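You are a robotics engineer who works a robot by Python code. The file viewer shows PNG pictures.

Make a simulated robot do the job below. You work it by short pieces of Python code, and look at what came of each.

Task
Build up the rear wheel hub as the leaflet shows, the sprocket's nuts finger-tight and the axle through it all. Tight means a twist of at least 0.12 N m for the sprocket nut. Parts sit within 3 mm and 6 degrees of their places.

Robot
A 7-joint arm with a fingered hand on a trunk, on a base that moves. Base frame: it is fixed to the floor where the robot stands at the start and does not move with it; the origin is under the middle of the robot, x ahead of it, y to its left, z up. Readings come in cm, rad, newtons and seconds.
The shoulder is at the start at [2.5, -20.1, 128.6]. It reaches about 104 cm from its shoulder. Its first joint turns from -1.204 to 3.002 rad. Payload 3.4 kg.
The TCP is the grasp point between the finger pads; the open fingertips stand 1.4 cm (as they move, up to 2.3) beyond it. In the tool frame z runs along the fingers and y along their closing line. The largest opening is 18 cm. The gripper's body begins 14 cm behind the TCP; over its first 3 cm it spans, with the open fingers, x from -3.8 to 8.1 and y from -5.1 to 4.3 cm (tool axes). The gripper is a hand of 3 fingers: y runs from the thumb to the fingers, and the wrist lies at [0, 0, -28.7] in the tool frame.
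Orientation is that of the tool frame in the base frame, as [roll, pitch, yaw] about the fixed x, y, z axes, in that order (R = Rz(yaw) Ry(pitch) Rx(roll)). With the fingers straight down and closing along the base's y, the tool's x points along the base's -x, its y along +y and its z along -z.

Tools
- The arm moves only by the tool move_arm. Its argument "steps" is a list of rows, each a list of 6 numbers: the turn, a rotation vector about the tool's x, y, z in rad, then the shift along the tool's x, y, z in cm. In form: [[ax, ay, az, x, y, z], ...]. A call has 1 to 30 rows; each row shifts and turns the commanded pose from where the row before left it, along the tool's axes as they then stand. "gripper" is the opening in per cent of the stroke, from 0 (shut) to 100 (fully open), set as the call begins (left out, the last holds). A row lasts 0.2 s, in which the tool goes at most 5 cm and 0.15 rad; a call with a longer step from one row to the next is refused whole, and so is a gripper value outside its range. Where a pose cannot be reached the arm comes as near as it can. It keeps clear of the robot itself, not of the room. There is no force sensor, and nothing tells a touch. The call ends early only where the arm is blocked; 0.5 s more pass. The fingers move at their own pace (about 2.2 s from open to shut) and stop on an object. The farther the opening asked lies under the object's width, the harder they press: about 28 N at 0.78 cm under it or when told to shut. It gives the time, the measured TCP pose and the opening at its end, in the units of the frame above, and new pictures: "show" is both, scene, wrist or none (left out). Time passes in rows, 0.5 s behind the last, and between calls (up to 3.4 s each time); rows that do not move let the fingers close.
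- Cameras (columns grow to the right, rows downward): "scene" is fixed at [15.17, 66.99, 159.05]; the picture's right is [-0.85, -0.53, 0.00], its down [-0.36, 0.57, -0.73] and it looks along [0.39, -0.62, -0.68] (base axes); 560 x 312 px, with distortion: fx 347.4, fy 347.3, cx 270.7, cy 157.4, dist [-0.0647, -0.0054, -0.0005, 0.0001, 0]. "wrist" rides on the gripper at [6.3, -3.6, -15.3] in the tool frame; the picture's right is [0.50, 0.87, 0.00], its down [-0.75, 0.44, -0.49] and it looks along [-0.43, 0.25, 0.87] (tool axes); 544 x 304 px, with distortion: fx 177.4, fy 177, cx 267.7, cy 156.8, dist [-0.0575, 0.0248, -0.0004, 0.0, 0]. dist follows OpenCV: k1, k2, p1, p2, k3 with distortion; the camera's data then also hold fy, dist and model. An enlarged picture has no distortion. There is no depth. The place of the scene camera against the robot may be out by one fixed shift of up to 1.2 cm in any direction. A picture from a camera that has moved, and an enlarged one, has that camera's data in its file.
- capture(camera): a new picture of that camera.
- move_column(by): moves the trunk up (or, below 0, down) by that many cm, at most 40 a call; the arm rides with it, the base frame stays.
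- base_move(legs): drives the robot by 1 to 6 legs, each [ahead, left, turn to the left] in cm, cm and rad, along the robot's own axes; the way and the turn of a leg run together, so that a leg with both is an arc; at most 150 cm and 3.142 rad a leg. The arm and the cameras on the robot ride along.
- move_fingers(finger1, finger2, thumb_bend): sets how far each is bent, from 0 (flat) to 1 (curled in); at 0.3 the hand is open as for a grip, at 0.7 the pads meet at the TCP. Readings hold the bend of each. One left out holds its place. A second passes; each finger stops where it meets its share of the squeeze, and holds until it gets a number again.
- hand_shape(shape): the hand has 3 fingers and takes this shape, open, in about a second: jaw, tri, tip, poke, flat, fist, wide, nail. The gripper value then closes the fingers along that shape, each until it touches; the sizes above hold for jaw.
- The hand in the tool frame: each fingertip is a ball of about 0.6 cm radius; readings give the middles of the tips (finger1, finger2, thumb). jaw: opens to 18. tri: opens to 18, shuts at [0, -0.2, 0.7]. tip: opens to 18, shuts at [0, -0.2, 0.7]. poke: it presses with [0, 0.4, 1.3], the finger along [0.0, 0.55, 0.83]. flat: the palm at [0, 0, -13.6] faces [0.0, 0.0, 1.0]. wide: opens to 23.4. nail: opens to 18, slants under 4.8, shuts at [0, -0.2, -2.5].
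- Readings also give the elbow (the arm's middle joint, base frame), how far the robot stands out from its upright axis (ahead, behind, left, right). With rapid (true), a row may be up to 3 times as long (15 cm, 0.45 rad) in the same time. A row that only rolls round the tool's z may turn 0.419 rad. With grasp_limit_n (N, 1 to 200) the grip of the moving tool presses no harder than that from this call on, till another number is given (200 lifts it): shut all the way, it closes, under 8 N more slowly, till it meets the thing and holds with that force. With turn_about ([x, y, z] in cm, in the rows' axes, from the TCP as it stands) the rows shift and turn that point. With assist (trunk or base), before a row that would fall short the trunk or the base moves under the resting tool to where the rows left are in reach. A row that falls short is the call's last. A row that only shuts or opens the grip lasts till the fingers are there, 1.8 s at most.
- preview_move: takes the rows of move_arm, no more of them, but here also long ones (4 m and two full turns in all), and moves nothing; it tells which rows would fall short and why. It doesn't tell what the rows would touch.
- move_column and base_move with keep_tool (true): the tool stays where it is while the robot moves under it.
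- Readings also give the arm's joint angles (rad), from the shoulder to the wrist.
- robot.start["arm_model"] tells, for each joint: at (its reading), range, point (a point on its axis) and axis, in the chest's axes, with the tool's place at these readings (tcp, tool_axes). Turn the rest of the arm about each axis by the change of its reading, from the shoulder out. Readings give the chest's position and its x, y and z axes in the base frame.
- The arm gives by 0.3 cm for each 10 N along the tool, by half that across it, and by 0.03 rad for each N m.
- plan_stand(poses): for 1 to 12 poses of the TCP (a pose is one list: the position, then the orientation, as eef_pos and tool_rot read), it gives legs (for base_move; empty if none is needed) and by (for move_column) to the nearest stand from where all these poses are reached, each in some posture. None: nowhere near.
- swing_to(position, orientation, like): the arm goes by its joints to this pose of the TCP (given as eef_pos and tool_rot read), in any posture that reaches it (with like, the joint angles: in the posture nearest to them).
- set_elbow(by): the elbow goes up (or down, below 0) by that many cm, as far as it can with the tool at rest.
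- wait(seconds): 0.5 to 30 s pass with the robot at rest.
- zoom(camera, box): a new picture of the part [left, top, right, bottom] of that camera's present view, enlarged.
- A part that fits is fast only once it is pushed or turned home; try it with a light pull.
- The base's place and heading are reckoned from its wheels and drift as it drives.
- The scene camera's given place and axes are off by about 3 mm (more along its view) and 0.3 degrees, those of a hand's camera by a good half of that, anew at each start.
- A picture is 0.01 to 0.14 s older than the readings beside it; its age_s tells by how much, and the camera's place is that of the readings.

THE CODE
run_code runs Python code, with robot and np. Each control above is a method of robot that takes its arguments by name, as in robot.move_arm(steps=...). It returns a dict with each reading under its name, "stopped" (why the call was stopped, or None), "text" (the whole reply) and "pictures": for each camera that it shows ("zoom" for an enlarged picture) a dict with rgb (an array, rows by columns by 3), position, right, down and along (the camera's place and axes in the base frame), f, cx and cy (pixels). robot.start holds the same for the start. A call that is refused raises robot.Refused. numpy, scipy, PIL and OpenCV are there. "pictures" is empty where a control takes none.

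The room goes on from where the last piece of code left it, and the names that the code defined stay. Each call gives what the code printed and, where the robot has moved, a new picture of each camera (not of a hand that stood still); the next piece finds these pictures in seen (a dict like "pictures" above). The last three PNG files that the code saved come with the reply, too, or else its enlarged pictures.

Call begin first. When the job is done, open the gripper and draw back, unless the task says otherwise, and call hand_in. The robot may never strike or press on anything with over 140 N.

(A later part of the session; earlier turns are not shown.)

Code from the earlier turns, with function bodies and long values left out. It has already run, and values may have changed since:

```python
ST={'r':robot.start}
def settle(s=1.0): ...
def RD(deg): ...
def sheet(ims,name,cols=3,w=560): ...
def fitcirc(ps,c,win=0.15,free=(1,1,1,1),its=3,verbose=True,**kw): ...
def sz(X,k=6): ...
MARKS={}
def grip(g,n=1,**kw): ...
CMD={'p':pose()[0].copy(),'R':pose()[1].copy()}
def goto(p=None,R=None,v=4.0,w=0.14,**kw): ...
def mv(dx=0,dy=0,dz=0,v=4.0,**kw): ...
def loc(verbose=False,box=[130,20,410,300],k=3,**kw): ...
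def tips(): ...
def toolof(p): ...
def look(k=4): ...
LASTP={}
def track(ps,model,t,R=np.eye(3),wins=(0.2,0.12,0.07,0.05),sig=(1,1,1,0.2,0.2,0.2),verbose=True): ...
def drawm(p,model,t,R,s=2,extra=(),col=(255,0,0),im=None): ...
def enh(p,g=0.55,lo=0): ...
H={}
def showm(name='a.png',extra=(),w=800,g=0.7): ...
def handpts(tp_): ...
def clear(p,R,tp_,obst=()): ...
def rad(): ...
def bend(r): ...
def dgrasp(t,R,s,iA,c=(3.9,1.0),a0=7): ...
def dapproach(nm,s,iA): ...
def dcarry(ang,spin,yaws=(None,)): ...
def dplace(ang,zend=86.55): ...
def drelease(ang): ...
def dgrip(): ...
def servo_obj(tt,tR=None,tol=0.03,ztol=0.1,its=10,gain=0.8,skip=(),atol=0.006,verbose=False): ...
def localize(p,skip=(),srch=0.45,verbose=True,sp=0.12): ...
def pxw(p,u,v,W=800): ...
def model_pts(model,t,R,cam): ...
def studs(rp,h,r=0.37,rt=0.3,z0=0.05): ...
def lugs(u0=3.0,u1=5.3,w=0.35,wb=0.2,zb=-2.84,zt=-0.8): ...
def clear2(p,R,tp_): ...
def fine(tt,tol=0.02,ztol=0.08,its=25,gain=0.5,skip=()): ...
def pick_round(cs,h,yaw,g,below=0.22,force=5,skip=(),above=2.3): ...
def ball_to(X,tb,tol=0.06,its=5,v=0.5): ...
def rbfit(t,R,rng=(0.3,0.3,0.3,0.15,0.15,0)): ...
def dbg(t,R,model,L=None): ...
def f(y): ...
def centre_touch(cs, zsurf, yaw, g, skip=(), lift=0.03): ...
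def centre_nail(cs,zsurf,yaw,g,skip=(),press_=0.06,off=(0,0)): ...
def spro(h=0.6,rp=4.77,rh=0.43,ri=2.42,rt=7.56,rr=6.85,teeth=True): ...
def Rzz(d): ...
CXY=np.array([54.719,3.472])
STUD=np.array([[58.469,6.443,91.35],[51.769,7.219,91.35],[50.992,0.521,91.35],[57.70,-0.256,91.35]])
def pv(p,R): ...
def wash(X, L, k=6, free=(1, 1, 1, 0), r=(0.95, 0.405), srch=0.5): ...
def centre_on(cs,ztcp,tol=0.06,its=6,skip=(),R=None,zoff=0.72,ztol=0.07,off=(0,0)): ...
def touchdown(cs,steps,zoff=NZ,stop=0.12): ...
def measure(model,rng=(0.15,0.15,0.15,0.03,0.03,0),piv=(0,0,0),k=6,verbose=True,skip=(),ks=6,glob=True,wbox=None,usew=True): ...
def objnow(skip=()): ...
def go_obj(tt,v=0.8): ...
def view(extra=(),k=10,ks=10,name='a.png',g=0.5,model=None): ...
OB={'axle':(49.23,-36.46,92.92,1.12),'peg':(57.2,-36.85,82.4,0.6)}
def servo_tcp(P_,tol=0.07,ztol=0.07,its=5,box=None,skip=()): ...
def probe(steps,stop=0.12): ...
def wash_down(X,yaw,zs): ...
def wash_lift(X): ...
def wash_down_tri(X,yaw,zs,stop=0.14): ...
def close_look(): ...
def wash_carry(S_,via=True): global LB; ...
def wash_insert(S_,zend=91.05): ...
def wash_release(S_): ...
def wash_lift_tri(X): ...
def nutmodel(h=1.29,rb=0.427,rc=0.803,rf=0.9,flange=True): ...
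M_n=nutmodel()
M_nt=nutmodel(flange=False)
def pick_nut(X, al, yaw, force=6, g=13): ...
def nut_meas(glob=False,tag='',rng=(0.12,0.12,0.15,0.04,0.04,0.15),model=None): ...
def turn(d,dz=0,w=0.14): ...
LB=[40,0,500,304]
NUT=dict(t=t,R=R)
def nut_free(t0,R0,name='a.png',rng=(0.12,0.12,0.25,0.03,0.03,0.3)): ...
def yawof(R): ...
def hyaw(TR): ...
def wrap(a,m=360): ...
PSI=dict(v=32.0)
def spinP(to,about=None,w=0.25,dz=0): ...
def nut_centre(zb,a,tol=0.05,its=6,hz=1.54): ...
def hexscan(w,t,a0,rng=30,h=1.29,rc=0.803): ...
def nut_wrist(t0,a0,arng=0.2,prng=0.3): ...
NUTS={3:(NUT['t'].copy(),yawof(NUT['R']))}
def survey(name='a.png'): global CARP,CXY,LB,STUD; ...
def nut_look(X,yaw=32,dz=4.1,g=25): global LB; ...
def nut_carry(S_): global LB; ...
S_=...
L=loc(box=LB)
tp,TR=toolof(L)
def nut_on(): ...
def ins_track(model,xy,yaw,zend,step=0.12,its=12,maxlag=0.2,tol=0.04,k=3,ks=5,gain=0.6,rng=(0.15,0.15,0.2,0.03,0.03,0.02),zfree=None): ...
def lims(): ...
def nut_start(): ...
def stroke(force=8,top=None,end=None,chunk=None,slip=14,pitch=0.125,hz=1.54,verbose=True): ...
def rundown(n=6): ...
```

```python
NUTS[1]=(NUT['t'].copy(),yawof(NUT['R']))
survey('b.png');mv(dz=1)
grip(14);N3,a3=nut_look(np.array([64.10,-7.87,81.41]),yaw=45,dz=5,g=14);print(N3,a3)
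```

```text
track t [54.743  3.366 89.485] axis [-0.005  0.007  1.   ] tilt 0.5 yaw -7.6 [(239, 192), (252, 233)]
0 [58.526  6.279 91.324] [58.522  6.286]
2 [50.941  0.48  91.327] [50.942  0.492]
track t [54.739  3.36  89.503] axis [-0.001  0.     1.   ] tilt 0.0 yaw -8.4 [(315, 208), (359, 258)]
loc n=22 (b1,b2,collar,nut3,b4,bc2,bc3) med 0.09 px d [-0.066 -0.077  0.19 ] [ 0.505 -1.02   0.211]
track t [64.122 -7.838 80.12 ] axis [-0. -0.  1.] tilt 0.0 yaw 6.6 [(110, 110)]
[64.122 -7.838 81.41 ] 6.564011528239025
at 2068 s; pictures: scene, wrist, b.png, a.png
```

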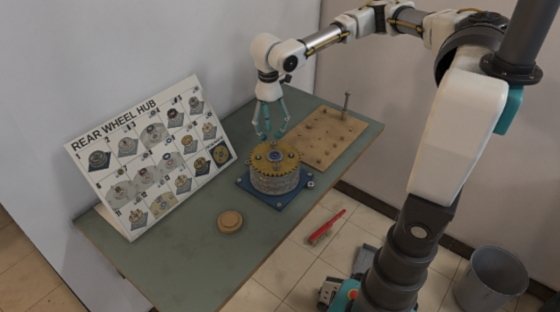

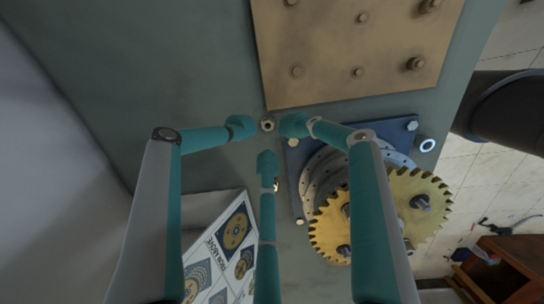

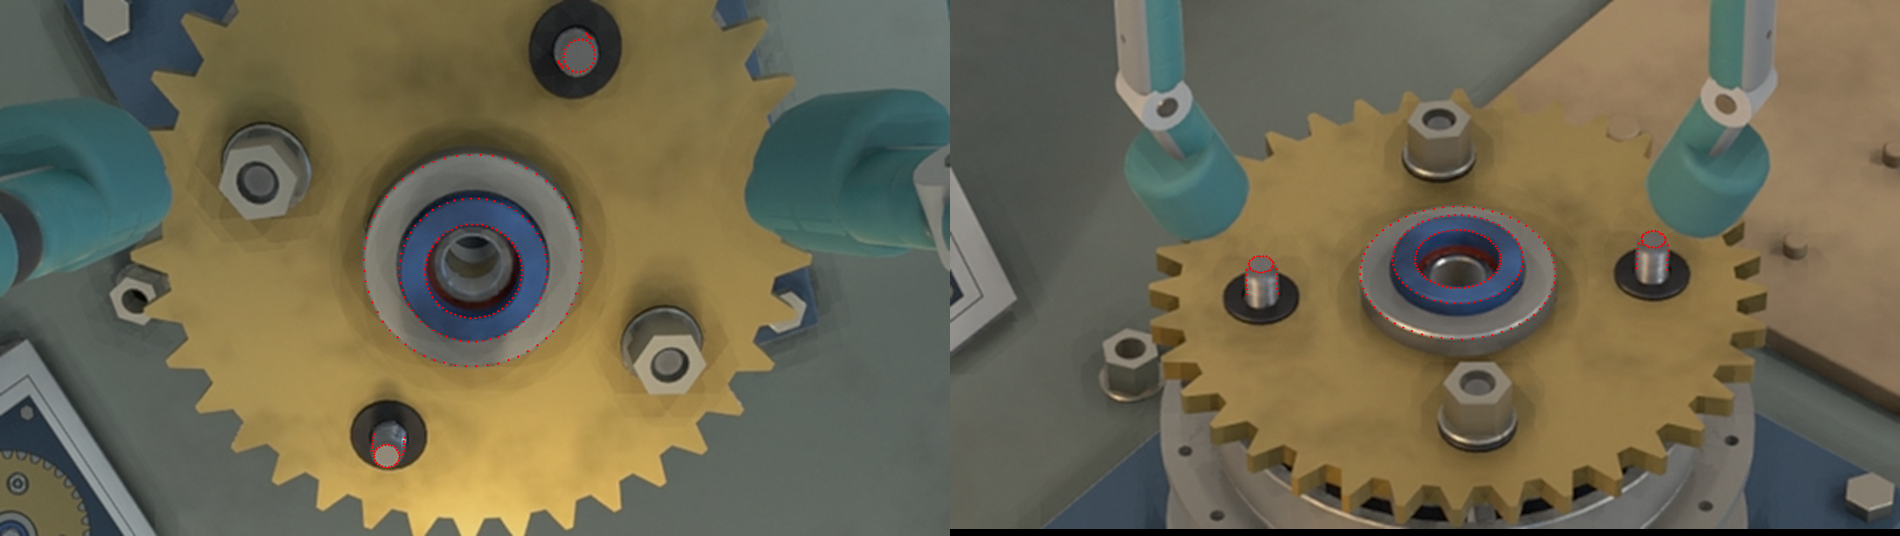

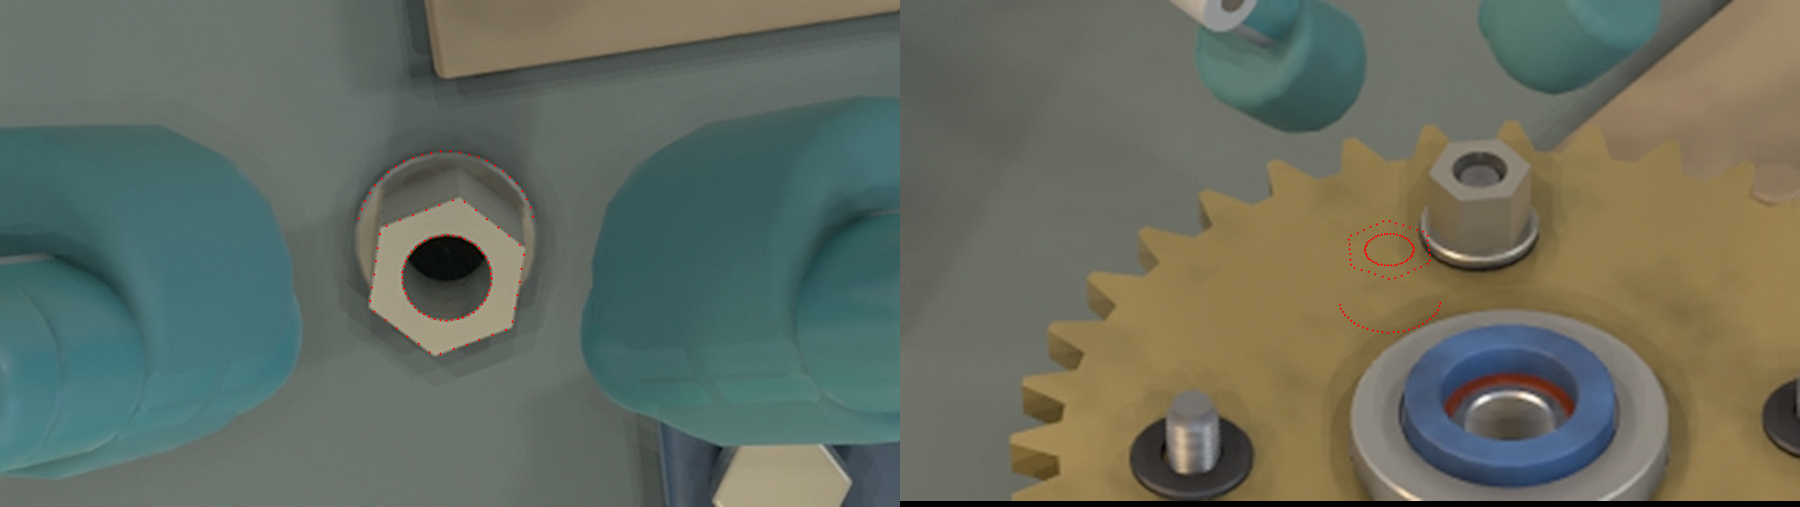

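```python
OB['spro']=(54.73,3.4,90.15,7.6);OB['b4']=(61.46,-5.01,81.9,0.75)
grip(10.5);settle(0.6);print(rad(),clear(np.r_[N3[:2],81.75],RD(54),tips(),{k:OB[k] for k in ('b4',)}))
def clear2(p,R):
    h=handpts(tips());X=h[:,:3]@R.T+p;r=h[:,3];d=np.hypot(*(X[:,:2]-CXY).T)
    sp=np.hypot(np.maximum(d-7.6,0),np.maximum(np.maximum(X[:,2]-90.15,89.5-X[:,2]),0))-r
    hb=np.hypot(np.maximum(d-7.3,0),np.maximum(X[:,2]-86.5,0))-r
    return dict(spro=round(float(sp.min()),2),hub=round(float(hb.min()),2),spro_lift=round(float((d-7.6-r)[X[:,2]<90.5].min()),2))
print(clear2(np.r_[N3[:2],81.75],RD(54)))
OLDM['nut3']=MARKS.pop('nut3')
def pick_nut(X,al,yaw,force=6,g=13,hz=1.54):
    cs=[(*X,0.427)];z=X[2]-1.29+hz
    goto(np.r_[X[:2],CMD['p'][2]],RD(yaw),v=2,gripper=g);goto(np.r_[X[:2],z+2.2],v=1.5)
    cs=centre_on(cs,z+2.2,0.08,4,ztol=0.12);mv(dz=-1.2,v=0.6);cs=centre_on(cs,z+1.0,0.08,4,ztol=0.12);mv(dz=-0.95,v=0.4);cs=centre_on(cs,z,0.05,8,ztol=0.06);tp,TR=toolof(LASTP['L'])
    H.update(t=TR.T@(np.r_[cs[0][:2],X[2]-1.29]-tp),R=TR.T@Rzz(al),cen=(0,0,0.8));print(H['t'])
    i0=look(4);r=grip(0,grasp_limit_n=force);settle(1.2);print(rad(),tips()[:,2]);i1=close_look()
    mv(dz=1.0,v=0.5);settle(0.5);print(rad());i2=close_look();settle(3);i3=close_look();print(rad());sheet([enh(i) for i in (i0,i1,i2,i3)],'b.png',2,700)
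pick_nut(N3,a3+60,54,g=10.5,hz=1.62)
```

```text
[1.64 1.52 1.64] {'wall': 17.6, 'leaf': 8.34, 'table': 0.23, 'b4': 1.61}
{'spro': 2.85, 'hub': 3.69, 'spro_lift': 2.79}
  centre 2 err [-0.052  0.021 -0.06 ] score 3.00 n 15 at [64.122 -7.843] zax [-0.006 -0.005]
  centre 1 err [ 0.017  0.055 -0.006] score 3.30 n 13 at [64.122 -7.838] zax [-0.005 -0.006]
  centre 1 err [-0.026  0.034 -0.049] score 3.71 n 10 at [64.122 -7.843] zax [-0.006 -0.004]
[-0.019  0.039  1.669]
[1.22 1.18 0.96] [0.7  0.72 0.66]
[1.22 1.18 0.96]
[1.22 1.18 0.96]
at 2086 s; pictures: scene, wrist, b.png
```

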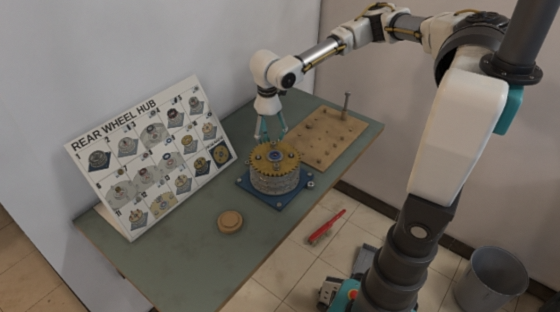

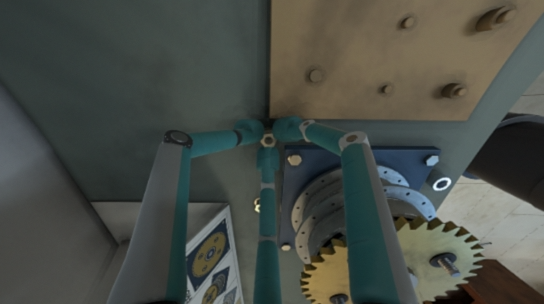

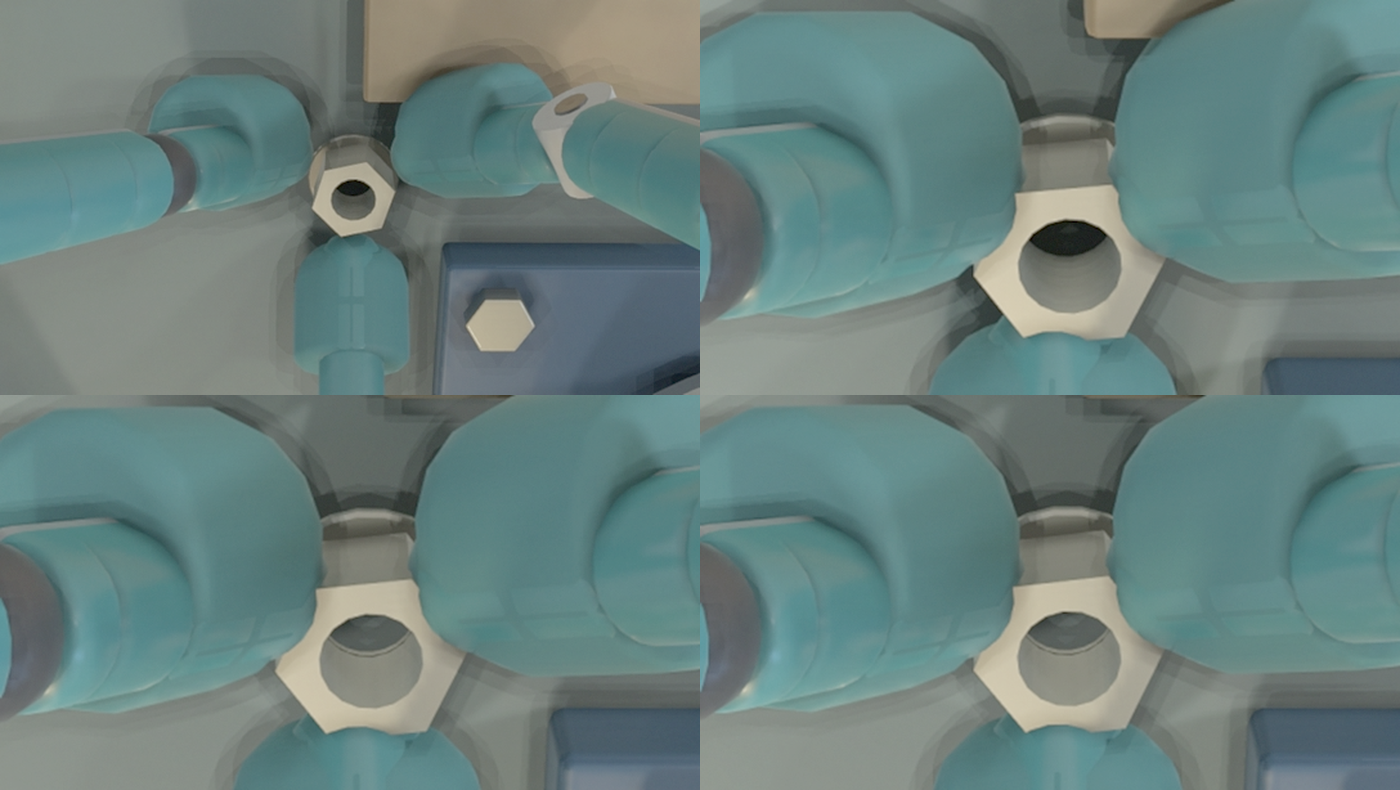

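```python
def nut_carry(S_):
    global LB
    mv(dz=3,v=1.0);mv(dz=97-CMD['p'][2],v=2.5);print(rad())
    goto([S_[0]+0.15,S_[1]+0.35,97],v=2.5);goto(R=RD(32),w=0.1);PSI['v']=32;mv(dz=-3.2,v=1);settle(0.8);print(rad())
    LB=[40,0,500,304]
    t,R=measure(M_n,rng=(0.2,0.2,0.15,0.08,0.08,0.25),piv=(0,0,0.8),k=8,ks=10);print(H['t'],H['R'][:,2],H['L']['nloc'])
    ims=[drawm(enh(p,0.7),M_n,t,R,extra=[(*S_,0.295)]) for p in (H['w'],H['s'])];sheet(ims,'a.png',2,900)
S_=STUD[2].copy();nut_carry(S_)
```

```text
[1.22 1.18 0.96]
[1.15 1.18 0.96]
track t [51.206  0.547 93.291] axis [-0.019 -0.062  0.998] tilt 3.7 yaw 47.4 [(64, 60), (65, 46)]
[-0.082  0.181  1.606] [ 0.051 -0.043 -0.998] 30
at 2094 s; pictures: scene, wrist, a.png
```

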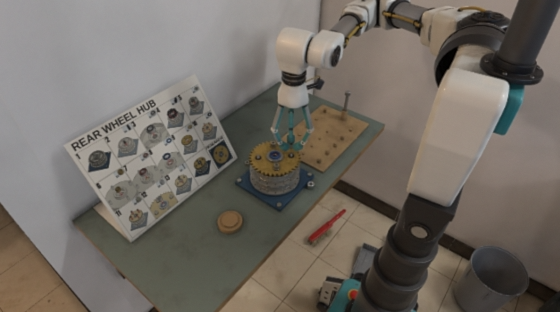

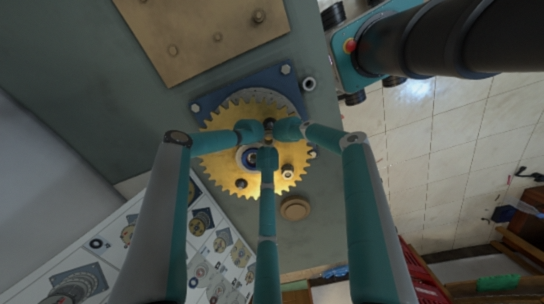

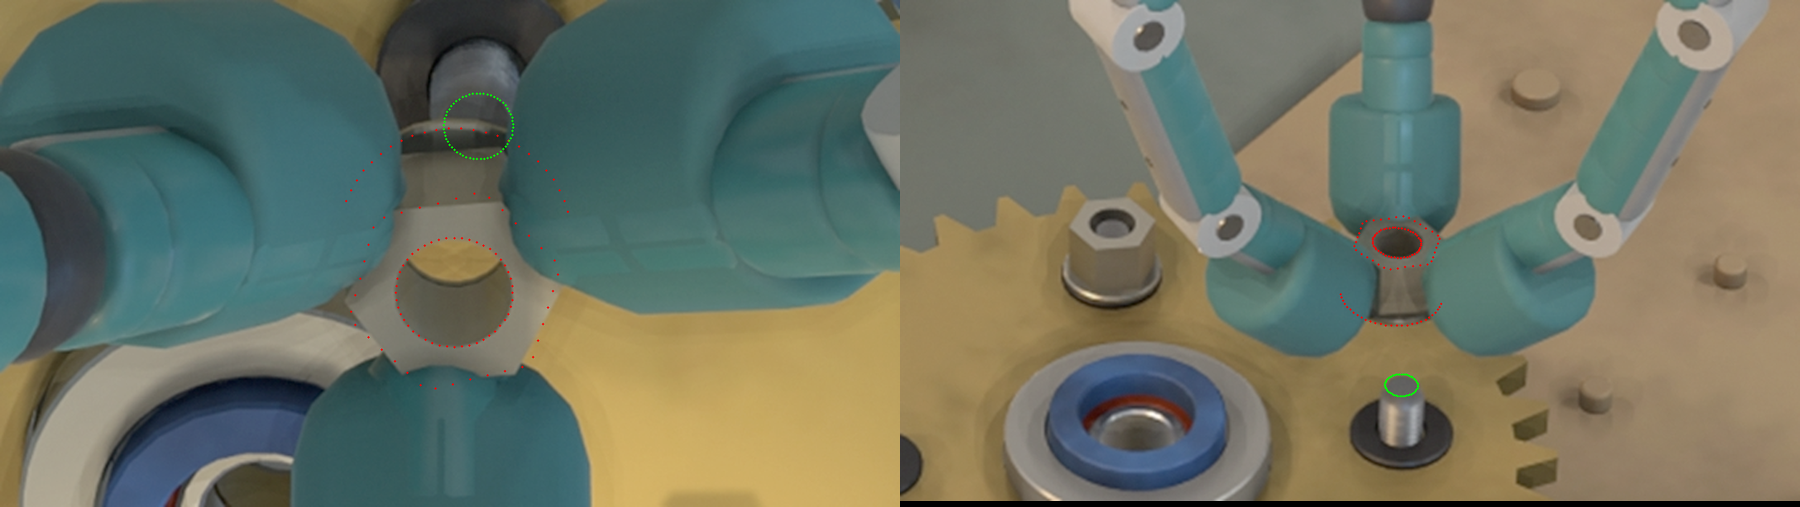

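```python
def nut_refit(a0=32):
    tp,TR=toolof(H['L']);w,s=H['w'],H['s'];top=H['wt']+H['wR']@[0,0,1.29]
    c=fitcirc([w,s],[*top,0.427],0.06,free=(1,1,1,0));t=c[:3]-[0,0,1.29];a=hexscan(w,t,a0,25)
    t,R=track([w,s],M_n,t,Rzz(a),wins=(0.06,0.04,0.03),sig=(0.1,0.1,0.1,0.04,0.04,0.03))
    H.update(t=TR.T@(t-tp),R=TR.T@R,wt=t,wR=R);print(H['t']);return t,R
t,R=nut_refit();showm(w=900)
```

```text
circle [51.17   0.459 94.599  0.427] n 132 inl 125 med 0.010
track t [51.173  0.454 93.305] axis [0.003 0.005 1.   ] tilt 0.3 yaw 36.9 [(71, 71), (71, 48)]
[-0.005  0.12   1.593]
at 2094 s; pictures: a.png
```

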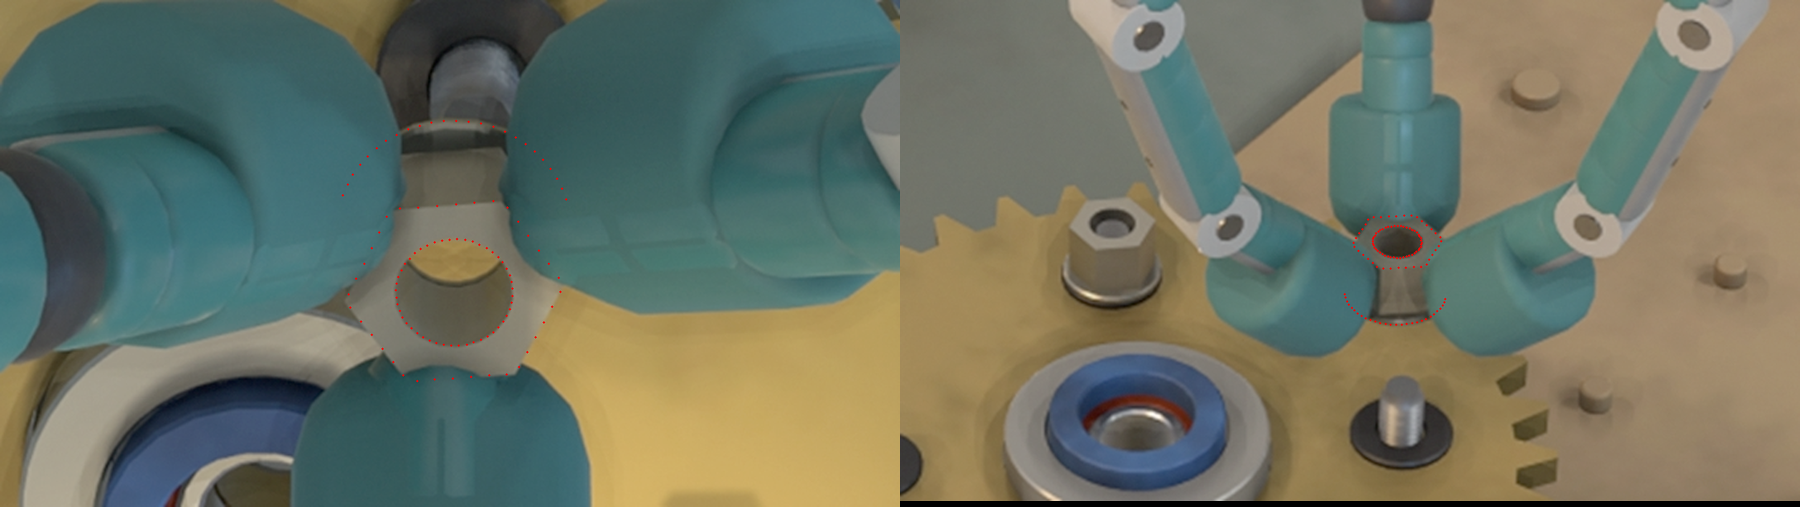

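```python
go_obj([*S_[:2],91.9],v=0.6);settle(0.5);measure(M_n,rng=(0.1,0.1,0.1,0.01,0.01,0.05),k=8,ks=10,glob=False);fine([*S_[:2],91.58],tol=0.04,ztol=0.08,gain=0.6,its=8)
nut_on()
```

```text
track t [50.879  0.415 91.872] axis [0.004 0.    1.   ] tilt 0.2 yaw 37.5 [(70, 70), (72, 61)]
  fine 4 [ 0.003 -0.02   0.039]
  it 0 obj [50.941  0.513 91.562] exy [ 0.002 -0.02 ] ax [ 0.003 -0.003] yaw 37.4 lag 0.00 Ht [0.033 0.073 1.571]
  it 1 obj [50.898  0.507 91.445] exy [ 0.044 -0.014] ax [ 0.008 -0.008] yaw 37.7 lag -0.01 Ht [0.028 0.082 1.584]
  it 2 obj [50.93   0.479 91.324] exy [0.013 0.013] ax [ 0.01 -0.01] yaw 37.7 lag -0.02 Ht [0.033 0.085 1.58 ]
  it 3 obj [51.012  0.492 91.183] exy [-0.07   0.001] ax [ 0.014 -0.006] yaw 37.5 lag -0.05 Ht [-0.011  0.106  1.633]
  it 4 obj [51.008  0.555 91.178] exy [-0.066 -0.062] ax [ 0.016 -0.004] yaw 37.4 lag -0.05 Ht [-0.01   0.105  1.637]
  it 5 obj [50.944  0.472 91.182] exy [-0.001  0.021] ax [ 0.018 -0.   ] yaw 37.2 lag -0.05 Ht [0.011 0.097 1.609]
  it 6 obj [50.917  0.532 91.077] exy [ 0.025 -0.039] ax [0.023 0.001] yaw 37.2 lag -0.04 Ht [0.023 0.098 1.595]
  it 7 obj [50.888  0.458 90.957] exy [0.054 0.034] ax [0.026 0.004] yaw 37.5 lag -0.05 Ht [0.022 0.105 1.623]
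  it 8 obj [50.888  0.454 90.962] exy [0.054 0.039] ax [0.028 0.006] yaw 37.5 lag -0.05 Ht [0.026 0.105 1.62 ]
  it 9 obj [51.003  0.448 90.978] exy [-0.061  0.045] ax [ 0.025 -0.005] yaw 38.0 lag -0.03 Ht [0.068 0.077 1.602]
  it 10 obj [50.896  0.456 90.963] exy [0.047 0.037] ax [ 0.025 -0.013] yaw 38.4 lag -0.05 Ht [0.071 0.081 1.585]
  it 11 obj [50.966  0.546 90.957] exy [-0.024 -0.053] ax [ 0.029 -0.011] yaw 38.3 lag 0.06 Ht [0.069 0.069 1.583]
  it 12 obj [50.961  0.492 90.841] exy [-0.018  0.   ] ax [ 0.031 -0.013] yaw 38.3 lag 0.05 Ht [0.046 0.082 1.624]
  it 13 obj [50.931  0.502 90.687] exy [ 0.011 -0.01 ] ax [ 0.028 -0.008] yaw 37.7 lag 0.01 Ht [0.068 0.129 1.616]
  it 14 obj [50.93   0.495 90.695] exy [ 0.012 -0.002] ax [ 0.025 -0.004] yaw 37.2 lag 0.12 Ht [0.075 0.096 1.567]
  it 15 obj [50.921  0.488 90.693] exy [0.022 0.004] ax [ 0.022 -0.003] yaw 36.8 lag 0.23 Ht [0.085 0.107 1.527]
[1.25 1.15 1.  ] [0.7  0.63 0.68]
at 2115 s; pictures: scene, wrist, a.png
```

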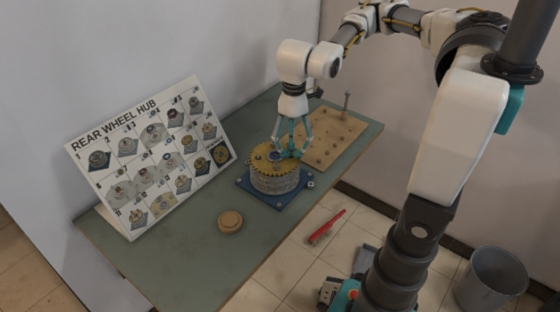

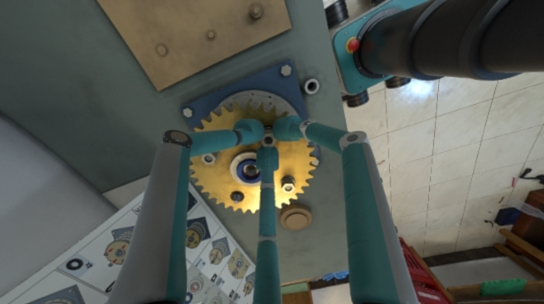

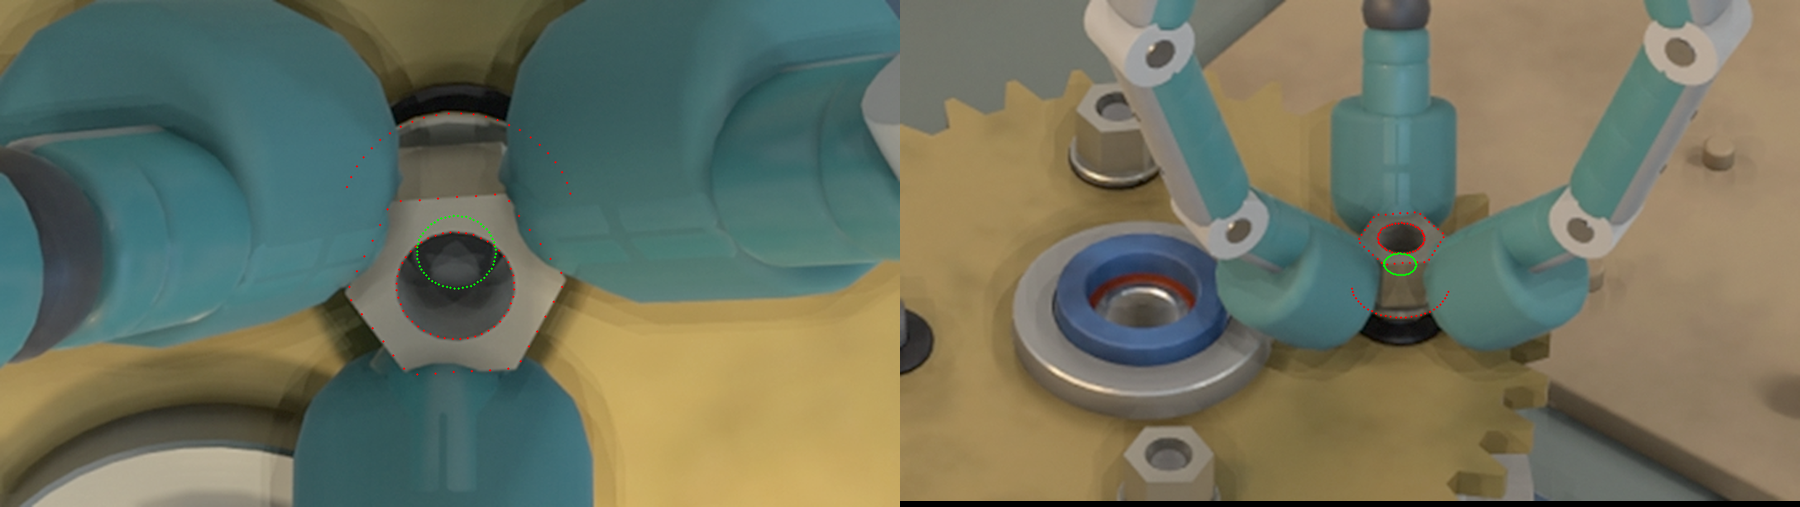

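```python
z0=H['wt'][2];nut_start()
if NUT['t'][2]-z0<-0.04: rundown()
```

```text
lims 170.21154693615506 -161.78845306384494
  a -154.8 [ 0.146 -0.104 -1.566] [1.31 1.05 1.  ]
track t [50.94   0.491 90.625] axis [ 0.012 -0.005  1.   ] tilt 0.8 yaw -154.7 [(106, 98), (103, 90)]
  dz -0.06801890916881348 expected -0.06728765731383504
  centre 1 [ 0.021 -0.025  0.003] nut [50.958  0.496 90.625] a -154.9 n 28
  centre 1 [-0.041 -0.026 -0.066] nut [50.92   0.437 90.625] a 144.8 n 8
  grip [1.18 1.23 1.07] psi:nut(slip) 45:48(2.8) -55:-53(1.7) -155:-151(3.8) -162:-158(3.8) e [ 0.019 -0.006 -1.572]
track t [50.929  0.509 90.525] axis [ 0.015 -0.006  1.   ] tilt 0.9 yaw -156.6 [(107, 102), (92, 40)]
  turned 303, dz -0.101, seated False
  centre 1 [ 0.032 -0.009 -0.075] nut [50.956  0.503 90.525] a -157.4 n 28
  centre 1 [0.016 0.04  0.022] nut [50.908  0.459 90.525] a 142.6 n 8
  grip [1.11 1.08 1.13] psi:nut(slip) 43:46(4.6) -57:-54(4.4) -157:-154(4.8) -161:-158(5.3) e [ 0.031 -0.076 -1.551]
track t [50.929  0.469 90.417] axis [ 0.011 -0.005  1.   ] tilt 0.7 yaw -158.2 [(106, 103), (95, 90)]
  turned 299, dz -0.107, seated False
  centre 1 [ 0.045 -0.038 -0.005] nut [50.954  0.471 90.417] a -158.6 n 29
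  centre 5 [ 0.002 -0.026  0.099] nut [50.951  0.45  90.417] a 141.4 n 7
  grip [1.09 1.09 1.08] psi:nut(slip) 42:43(1.7) -58:-56(3.0) -158:-157(2.0) -161:-160(1.7) e [-0.006  0.02  -1.471]
track t [50.974  0.461 90.318] axis [0.006 0.009 1.   ] tilt 0.6 yaw -159.5 [(109, 107), (97, 52)]
  turned 301, dz -0.100, seated False
  centre 0 [ 0.003 -0.034 -0.035] nut [50.992  0.476 90.318] a -159.9 n 28
  centre 0 [-0.017 -0.029 -0.049] nut [50.958  0.429 90.318] a 140.1 n 5
  grip [1.16 1.07 1.1 ] psi:nut(slip) 41:42(1.9) 21:24(4.3) 1:2(2.1) -19:-17(3.1) -39:-35(4.8) -59:-57(2.7) -79:-77(3.3) -99:-96(3.9) -119:-117(3.2) -139:-136(3.8) -159:-155(4.8) -162:-156(6.0) e [ 0.038  0.001 -1.621]
track t [50.988  0.475 90.221] axis [0.002 0.006 1.   ] tilt 0.4 yaw -156.3 [(109, 108), (101, 98)]
  turned 296, dz -0.096, seated False
  centre 2 [-0.017  0.089  0.037] nut [51.006  0.488 90.221] a -156.2 n 27
  centre 2 [-0.026 -0.022 -0.06 ] nut [50.965  0.455 90.221] a 143.7 n 8
  grip [1.13 1.25 1.02] psi:nut(slip) 124:134(10.4) 104:117(12.9) 84:100(16.5) e [ 0.026 -0.047 -1.565]
track t [50.936  0.502 90.21 ] axis [0.008 0.001 1.   ] tilt 0.5 yaw 101.2 [(109, 106), (96, 85)]
  turned 43, dz -0.011, seated True
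at 2247 s; pictures: scene, wrist, b.png, a.png
```

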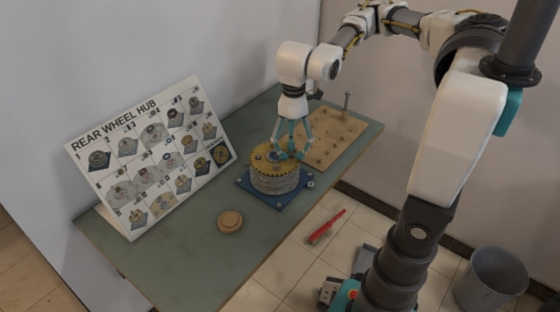

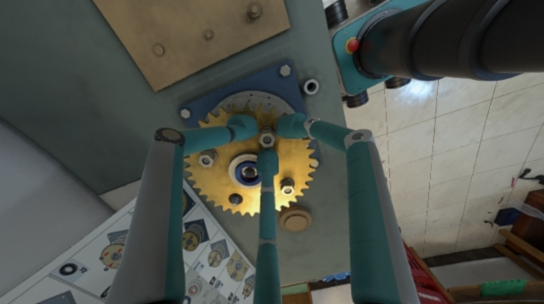

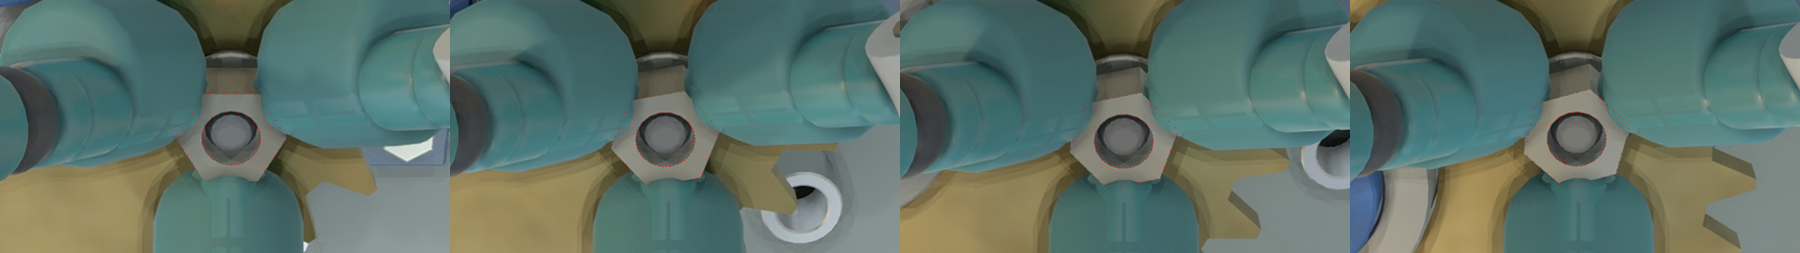

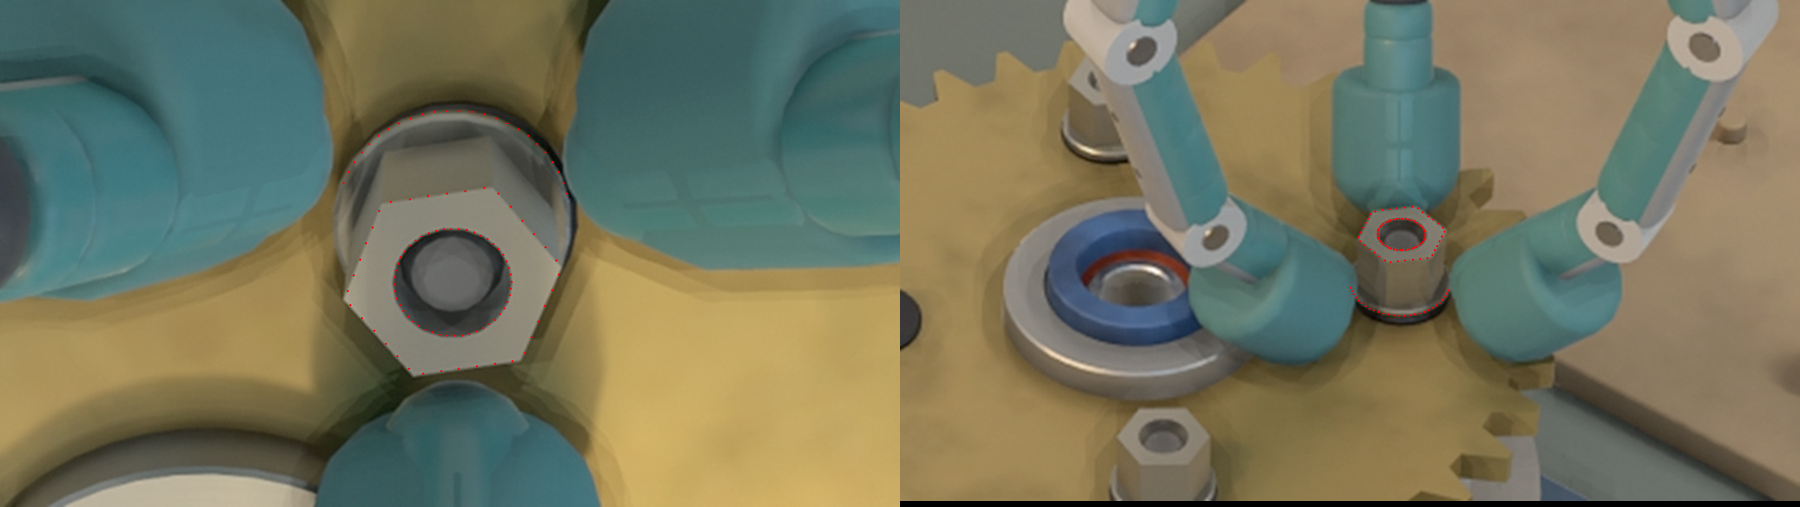

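```python
NUTS[2]=(NUT['t'].copy(),yawof(NUT['R']))
survey('b.png');mv(dz=1.5);grip(11);settle(1.2)
N4=np.array([65.95,2.10,81.41])
for ps in (73.5,78.5,83.5,88.5,93.5): print(ps,clear(np.r_[N4[:2],81.7],RD(ps),tips()),clear2(np.r_[N4[:2],81.7],RD(ps)))
N4,a4=nut_look(N4,yaw=83.5,dz=13,g=11);print(N4,a4,ST['r']['joint angles'])
```

```text
track t [54.753  3.384 89.492] axis [-0.007  0.008  1.   ] tilt 0.6 yaw -7.7 [(214, 173), (215, 197)]
0 [58.54   6.289 91.335] [58.542  6.306]
track t [54.75   3.377 89.507] axis [-0.  0.  1.] tilt 0.0 yaw -8.4 [(312, 200), (358, 263)]
73.5 {'wall': 16.88, 'leaf': 1.84, 'table': 0.2} {'spro': 0.3, 'hub': 1.06, 'spro_lift': 0.22}
78.5 {'wall': 16.88, 'leaf': 1.7, 'table': 0.2} {'spro': 0.78, 'hub': 1.47, 'spro_lift': 0.75}
83.5 {'wall': 16.88, 'leaf': 1.64, 'table': 0.2} {'spro': 1.26, 'hub': 1.88, 'spro_lift': 1.26}
88.5 {'wall': 16.88, 'leaf': 1.66, 'table': 0.2} {'spro': 0.77, 'hub': 1.45, 'spro_lift': 0.74}
93.5 {'wall': 16.88, 'leaf': 1.71, 'table': 0.2} {'spro': 0.29, 'hub': 1.04, 'spro_lift': 0.21}
loc n=25 (nut4,b4,bc2,bc3) med 0.15 px d [ 0.004 -0.07   0.055] [-0.654  0.054 -0.032]
track t [65.974  2.066 80.12 ] axis [-0.  0.  1.] tilt 0.0 yaw 12.9 [(110, 109)]
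[65.974  2.066 81.41 ] 12.947905177979361 [1.48, 0.592, -1.553, 1.929, 1.471, -1.566, -1.7]
at 2260 s; pictures: scene, wrist, b.png, a.png
```

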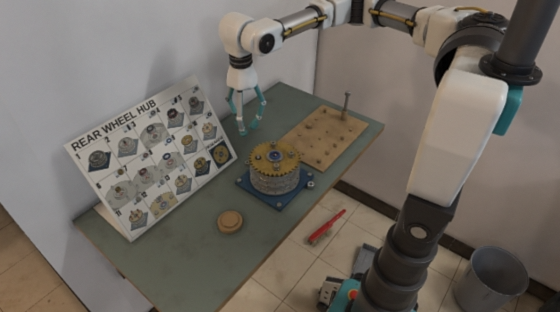

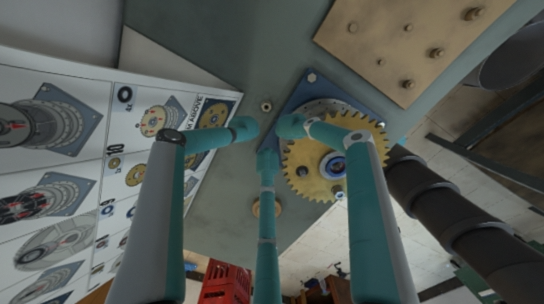

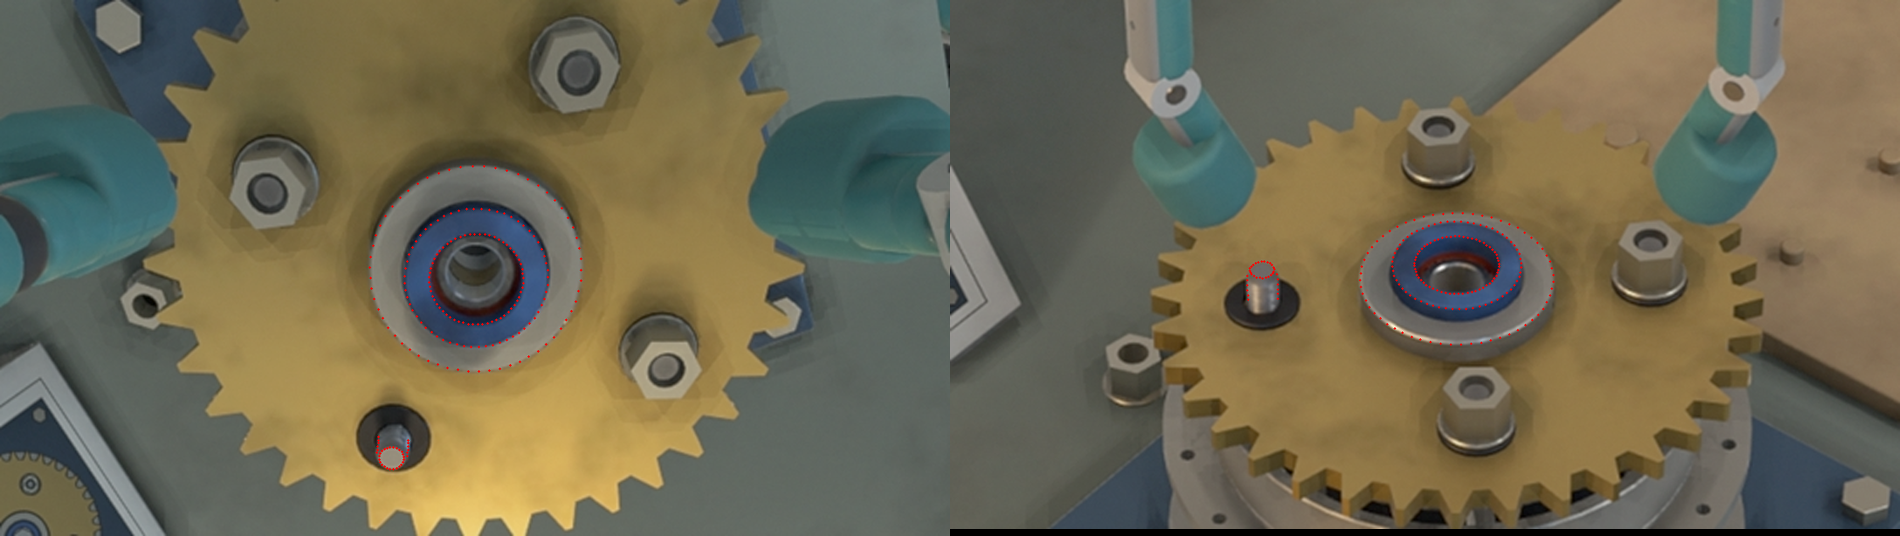

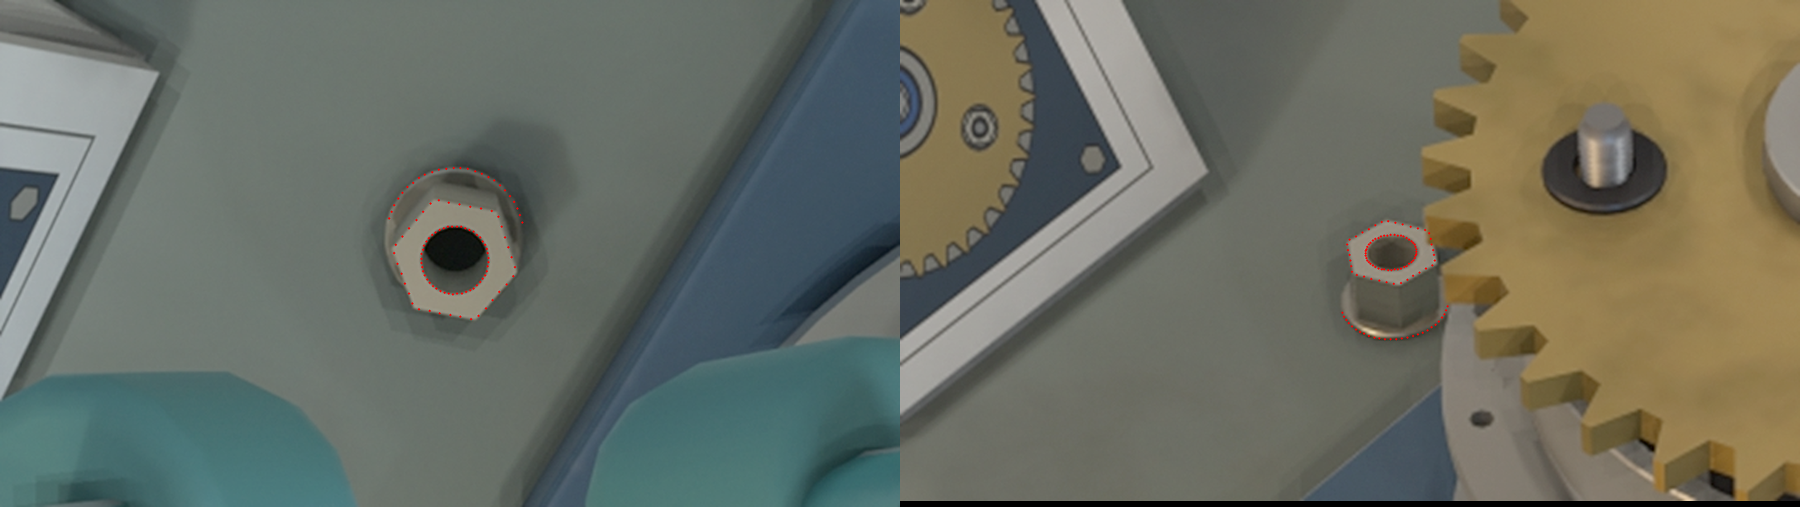

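```python
goto(R=RD(82.5));L=servo_tcp([N4[0]+0.1,N4[1],94.4],0.12,0.3,3)
for z in (90.5,87):
    mv(dz=z-toolof(L)[0][2],v=1.2);L=servo_tcp([N4[0]+0.1,N4[1],z],0.15,0.3,3)
sheet([robot.zoom(camera='wrist',box=[130,40,470,280])['pictures']['zoom'],sz(N4+[0,0,6],5)],'a.png',2,900)
OLDM['nut4']=MARKS.pop('nut4')
def pick_nut2(X,al,force=6,hz=1.54):
    cs=[(*X,0.427)];z=X[2]-1.29+hz;mv(dz=z+2.2-toolof(loc(box=LB))[0][2],v=1.0)
    cs=centre_on(cs,z+2.2,0.08,4,ztol=0.12);mv(dz=-1.2,v=0.6);cs=centre_on(cs,z+1.0,0.08,4,ztol=0.12);mv(dz=-0.95,v=0.4);cs=centre_on(cs,z,0.05,8,ztol=0.06);tp,TR=toolof(LASTP['L'])
    H.update(t=TR.T@(np.r_[cs[0][:2],X[2]-1.29]-tp),R=TR.T@Rzz(al),cen=(0,0,0.8));print(H['t'])
    i0=look(4);r=grip(0,grasp_limit_n=force);settle(1.2);print(rad(),tips()[:,2]);i1=close_look()
    mv(dz=1.0,v=0.5);settle(0.5);print(rad());i2=close_look();settle(3);i3=close_look();print(rad());sheet([enh(i) for i in (i0,i1,i2,i3)],'b.png',2,700)
pick_nut2(N4,a4+60)
```

```text
servo_tcp 1 err [ 0.078  0.062 -0.227] n 23 zaxis [-0.003  0.001 -1.   ]
  servo_tcp 0 err [ 0.059  0.075 -0.132] n 20 zaxis [-0.004  0.001 -1.   ]
  servo_tcp 1 err [-0.057  0.006  0.009] n 11 zaxis [-0.005  0.001 -1.   ]
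  centre 0 err [-0.057 -0.035  0.067] score 3.23 n 7 at [65.984  2.056] zax [-0.003  0.001]
  centre 1 err [-0.067 -0.017  0.061] score 3.34 n 5 at [65.984  2.051] zax [-0.003  0.001]
  centre 0 err [0.005 0.031 0.005] score 3.58 n 8 at [65.979  2.056] zax [-0.004  0.001]
[-0.031 -0.005  1.535]
[1.07 1.12 1.03] [0.76 0.7  0.63]
[1.07 1.12 1.03]
[1.07 1.12 1.03]
at 2280 s; pictures: scene, wrist, a.png, b.png
```

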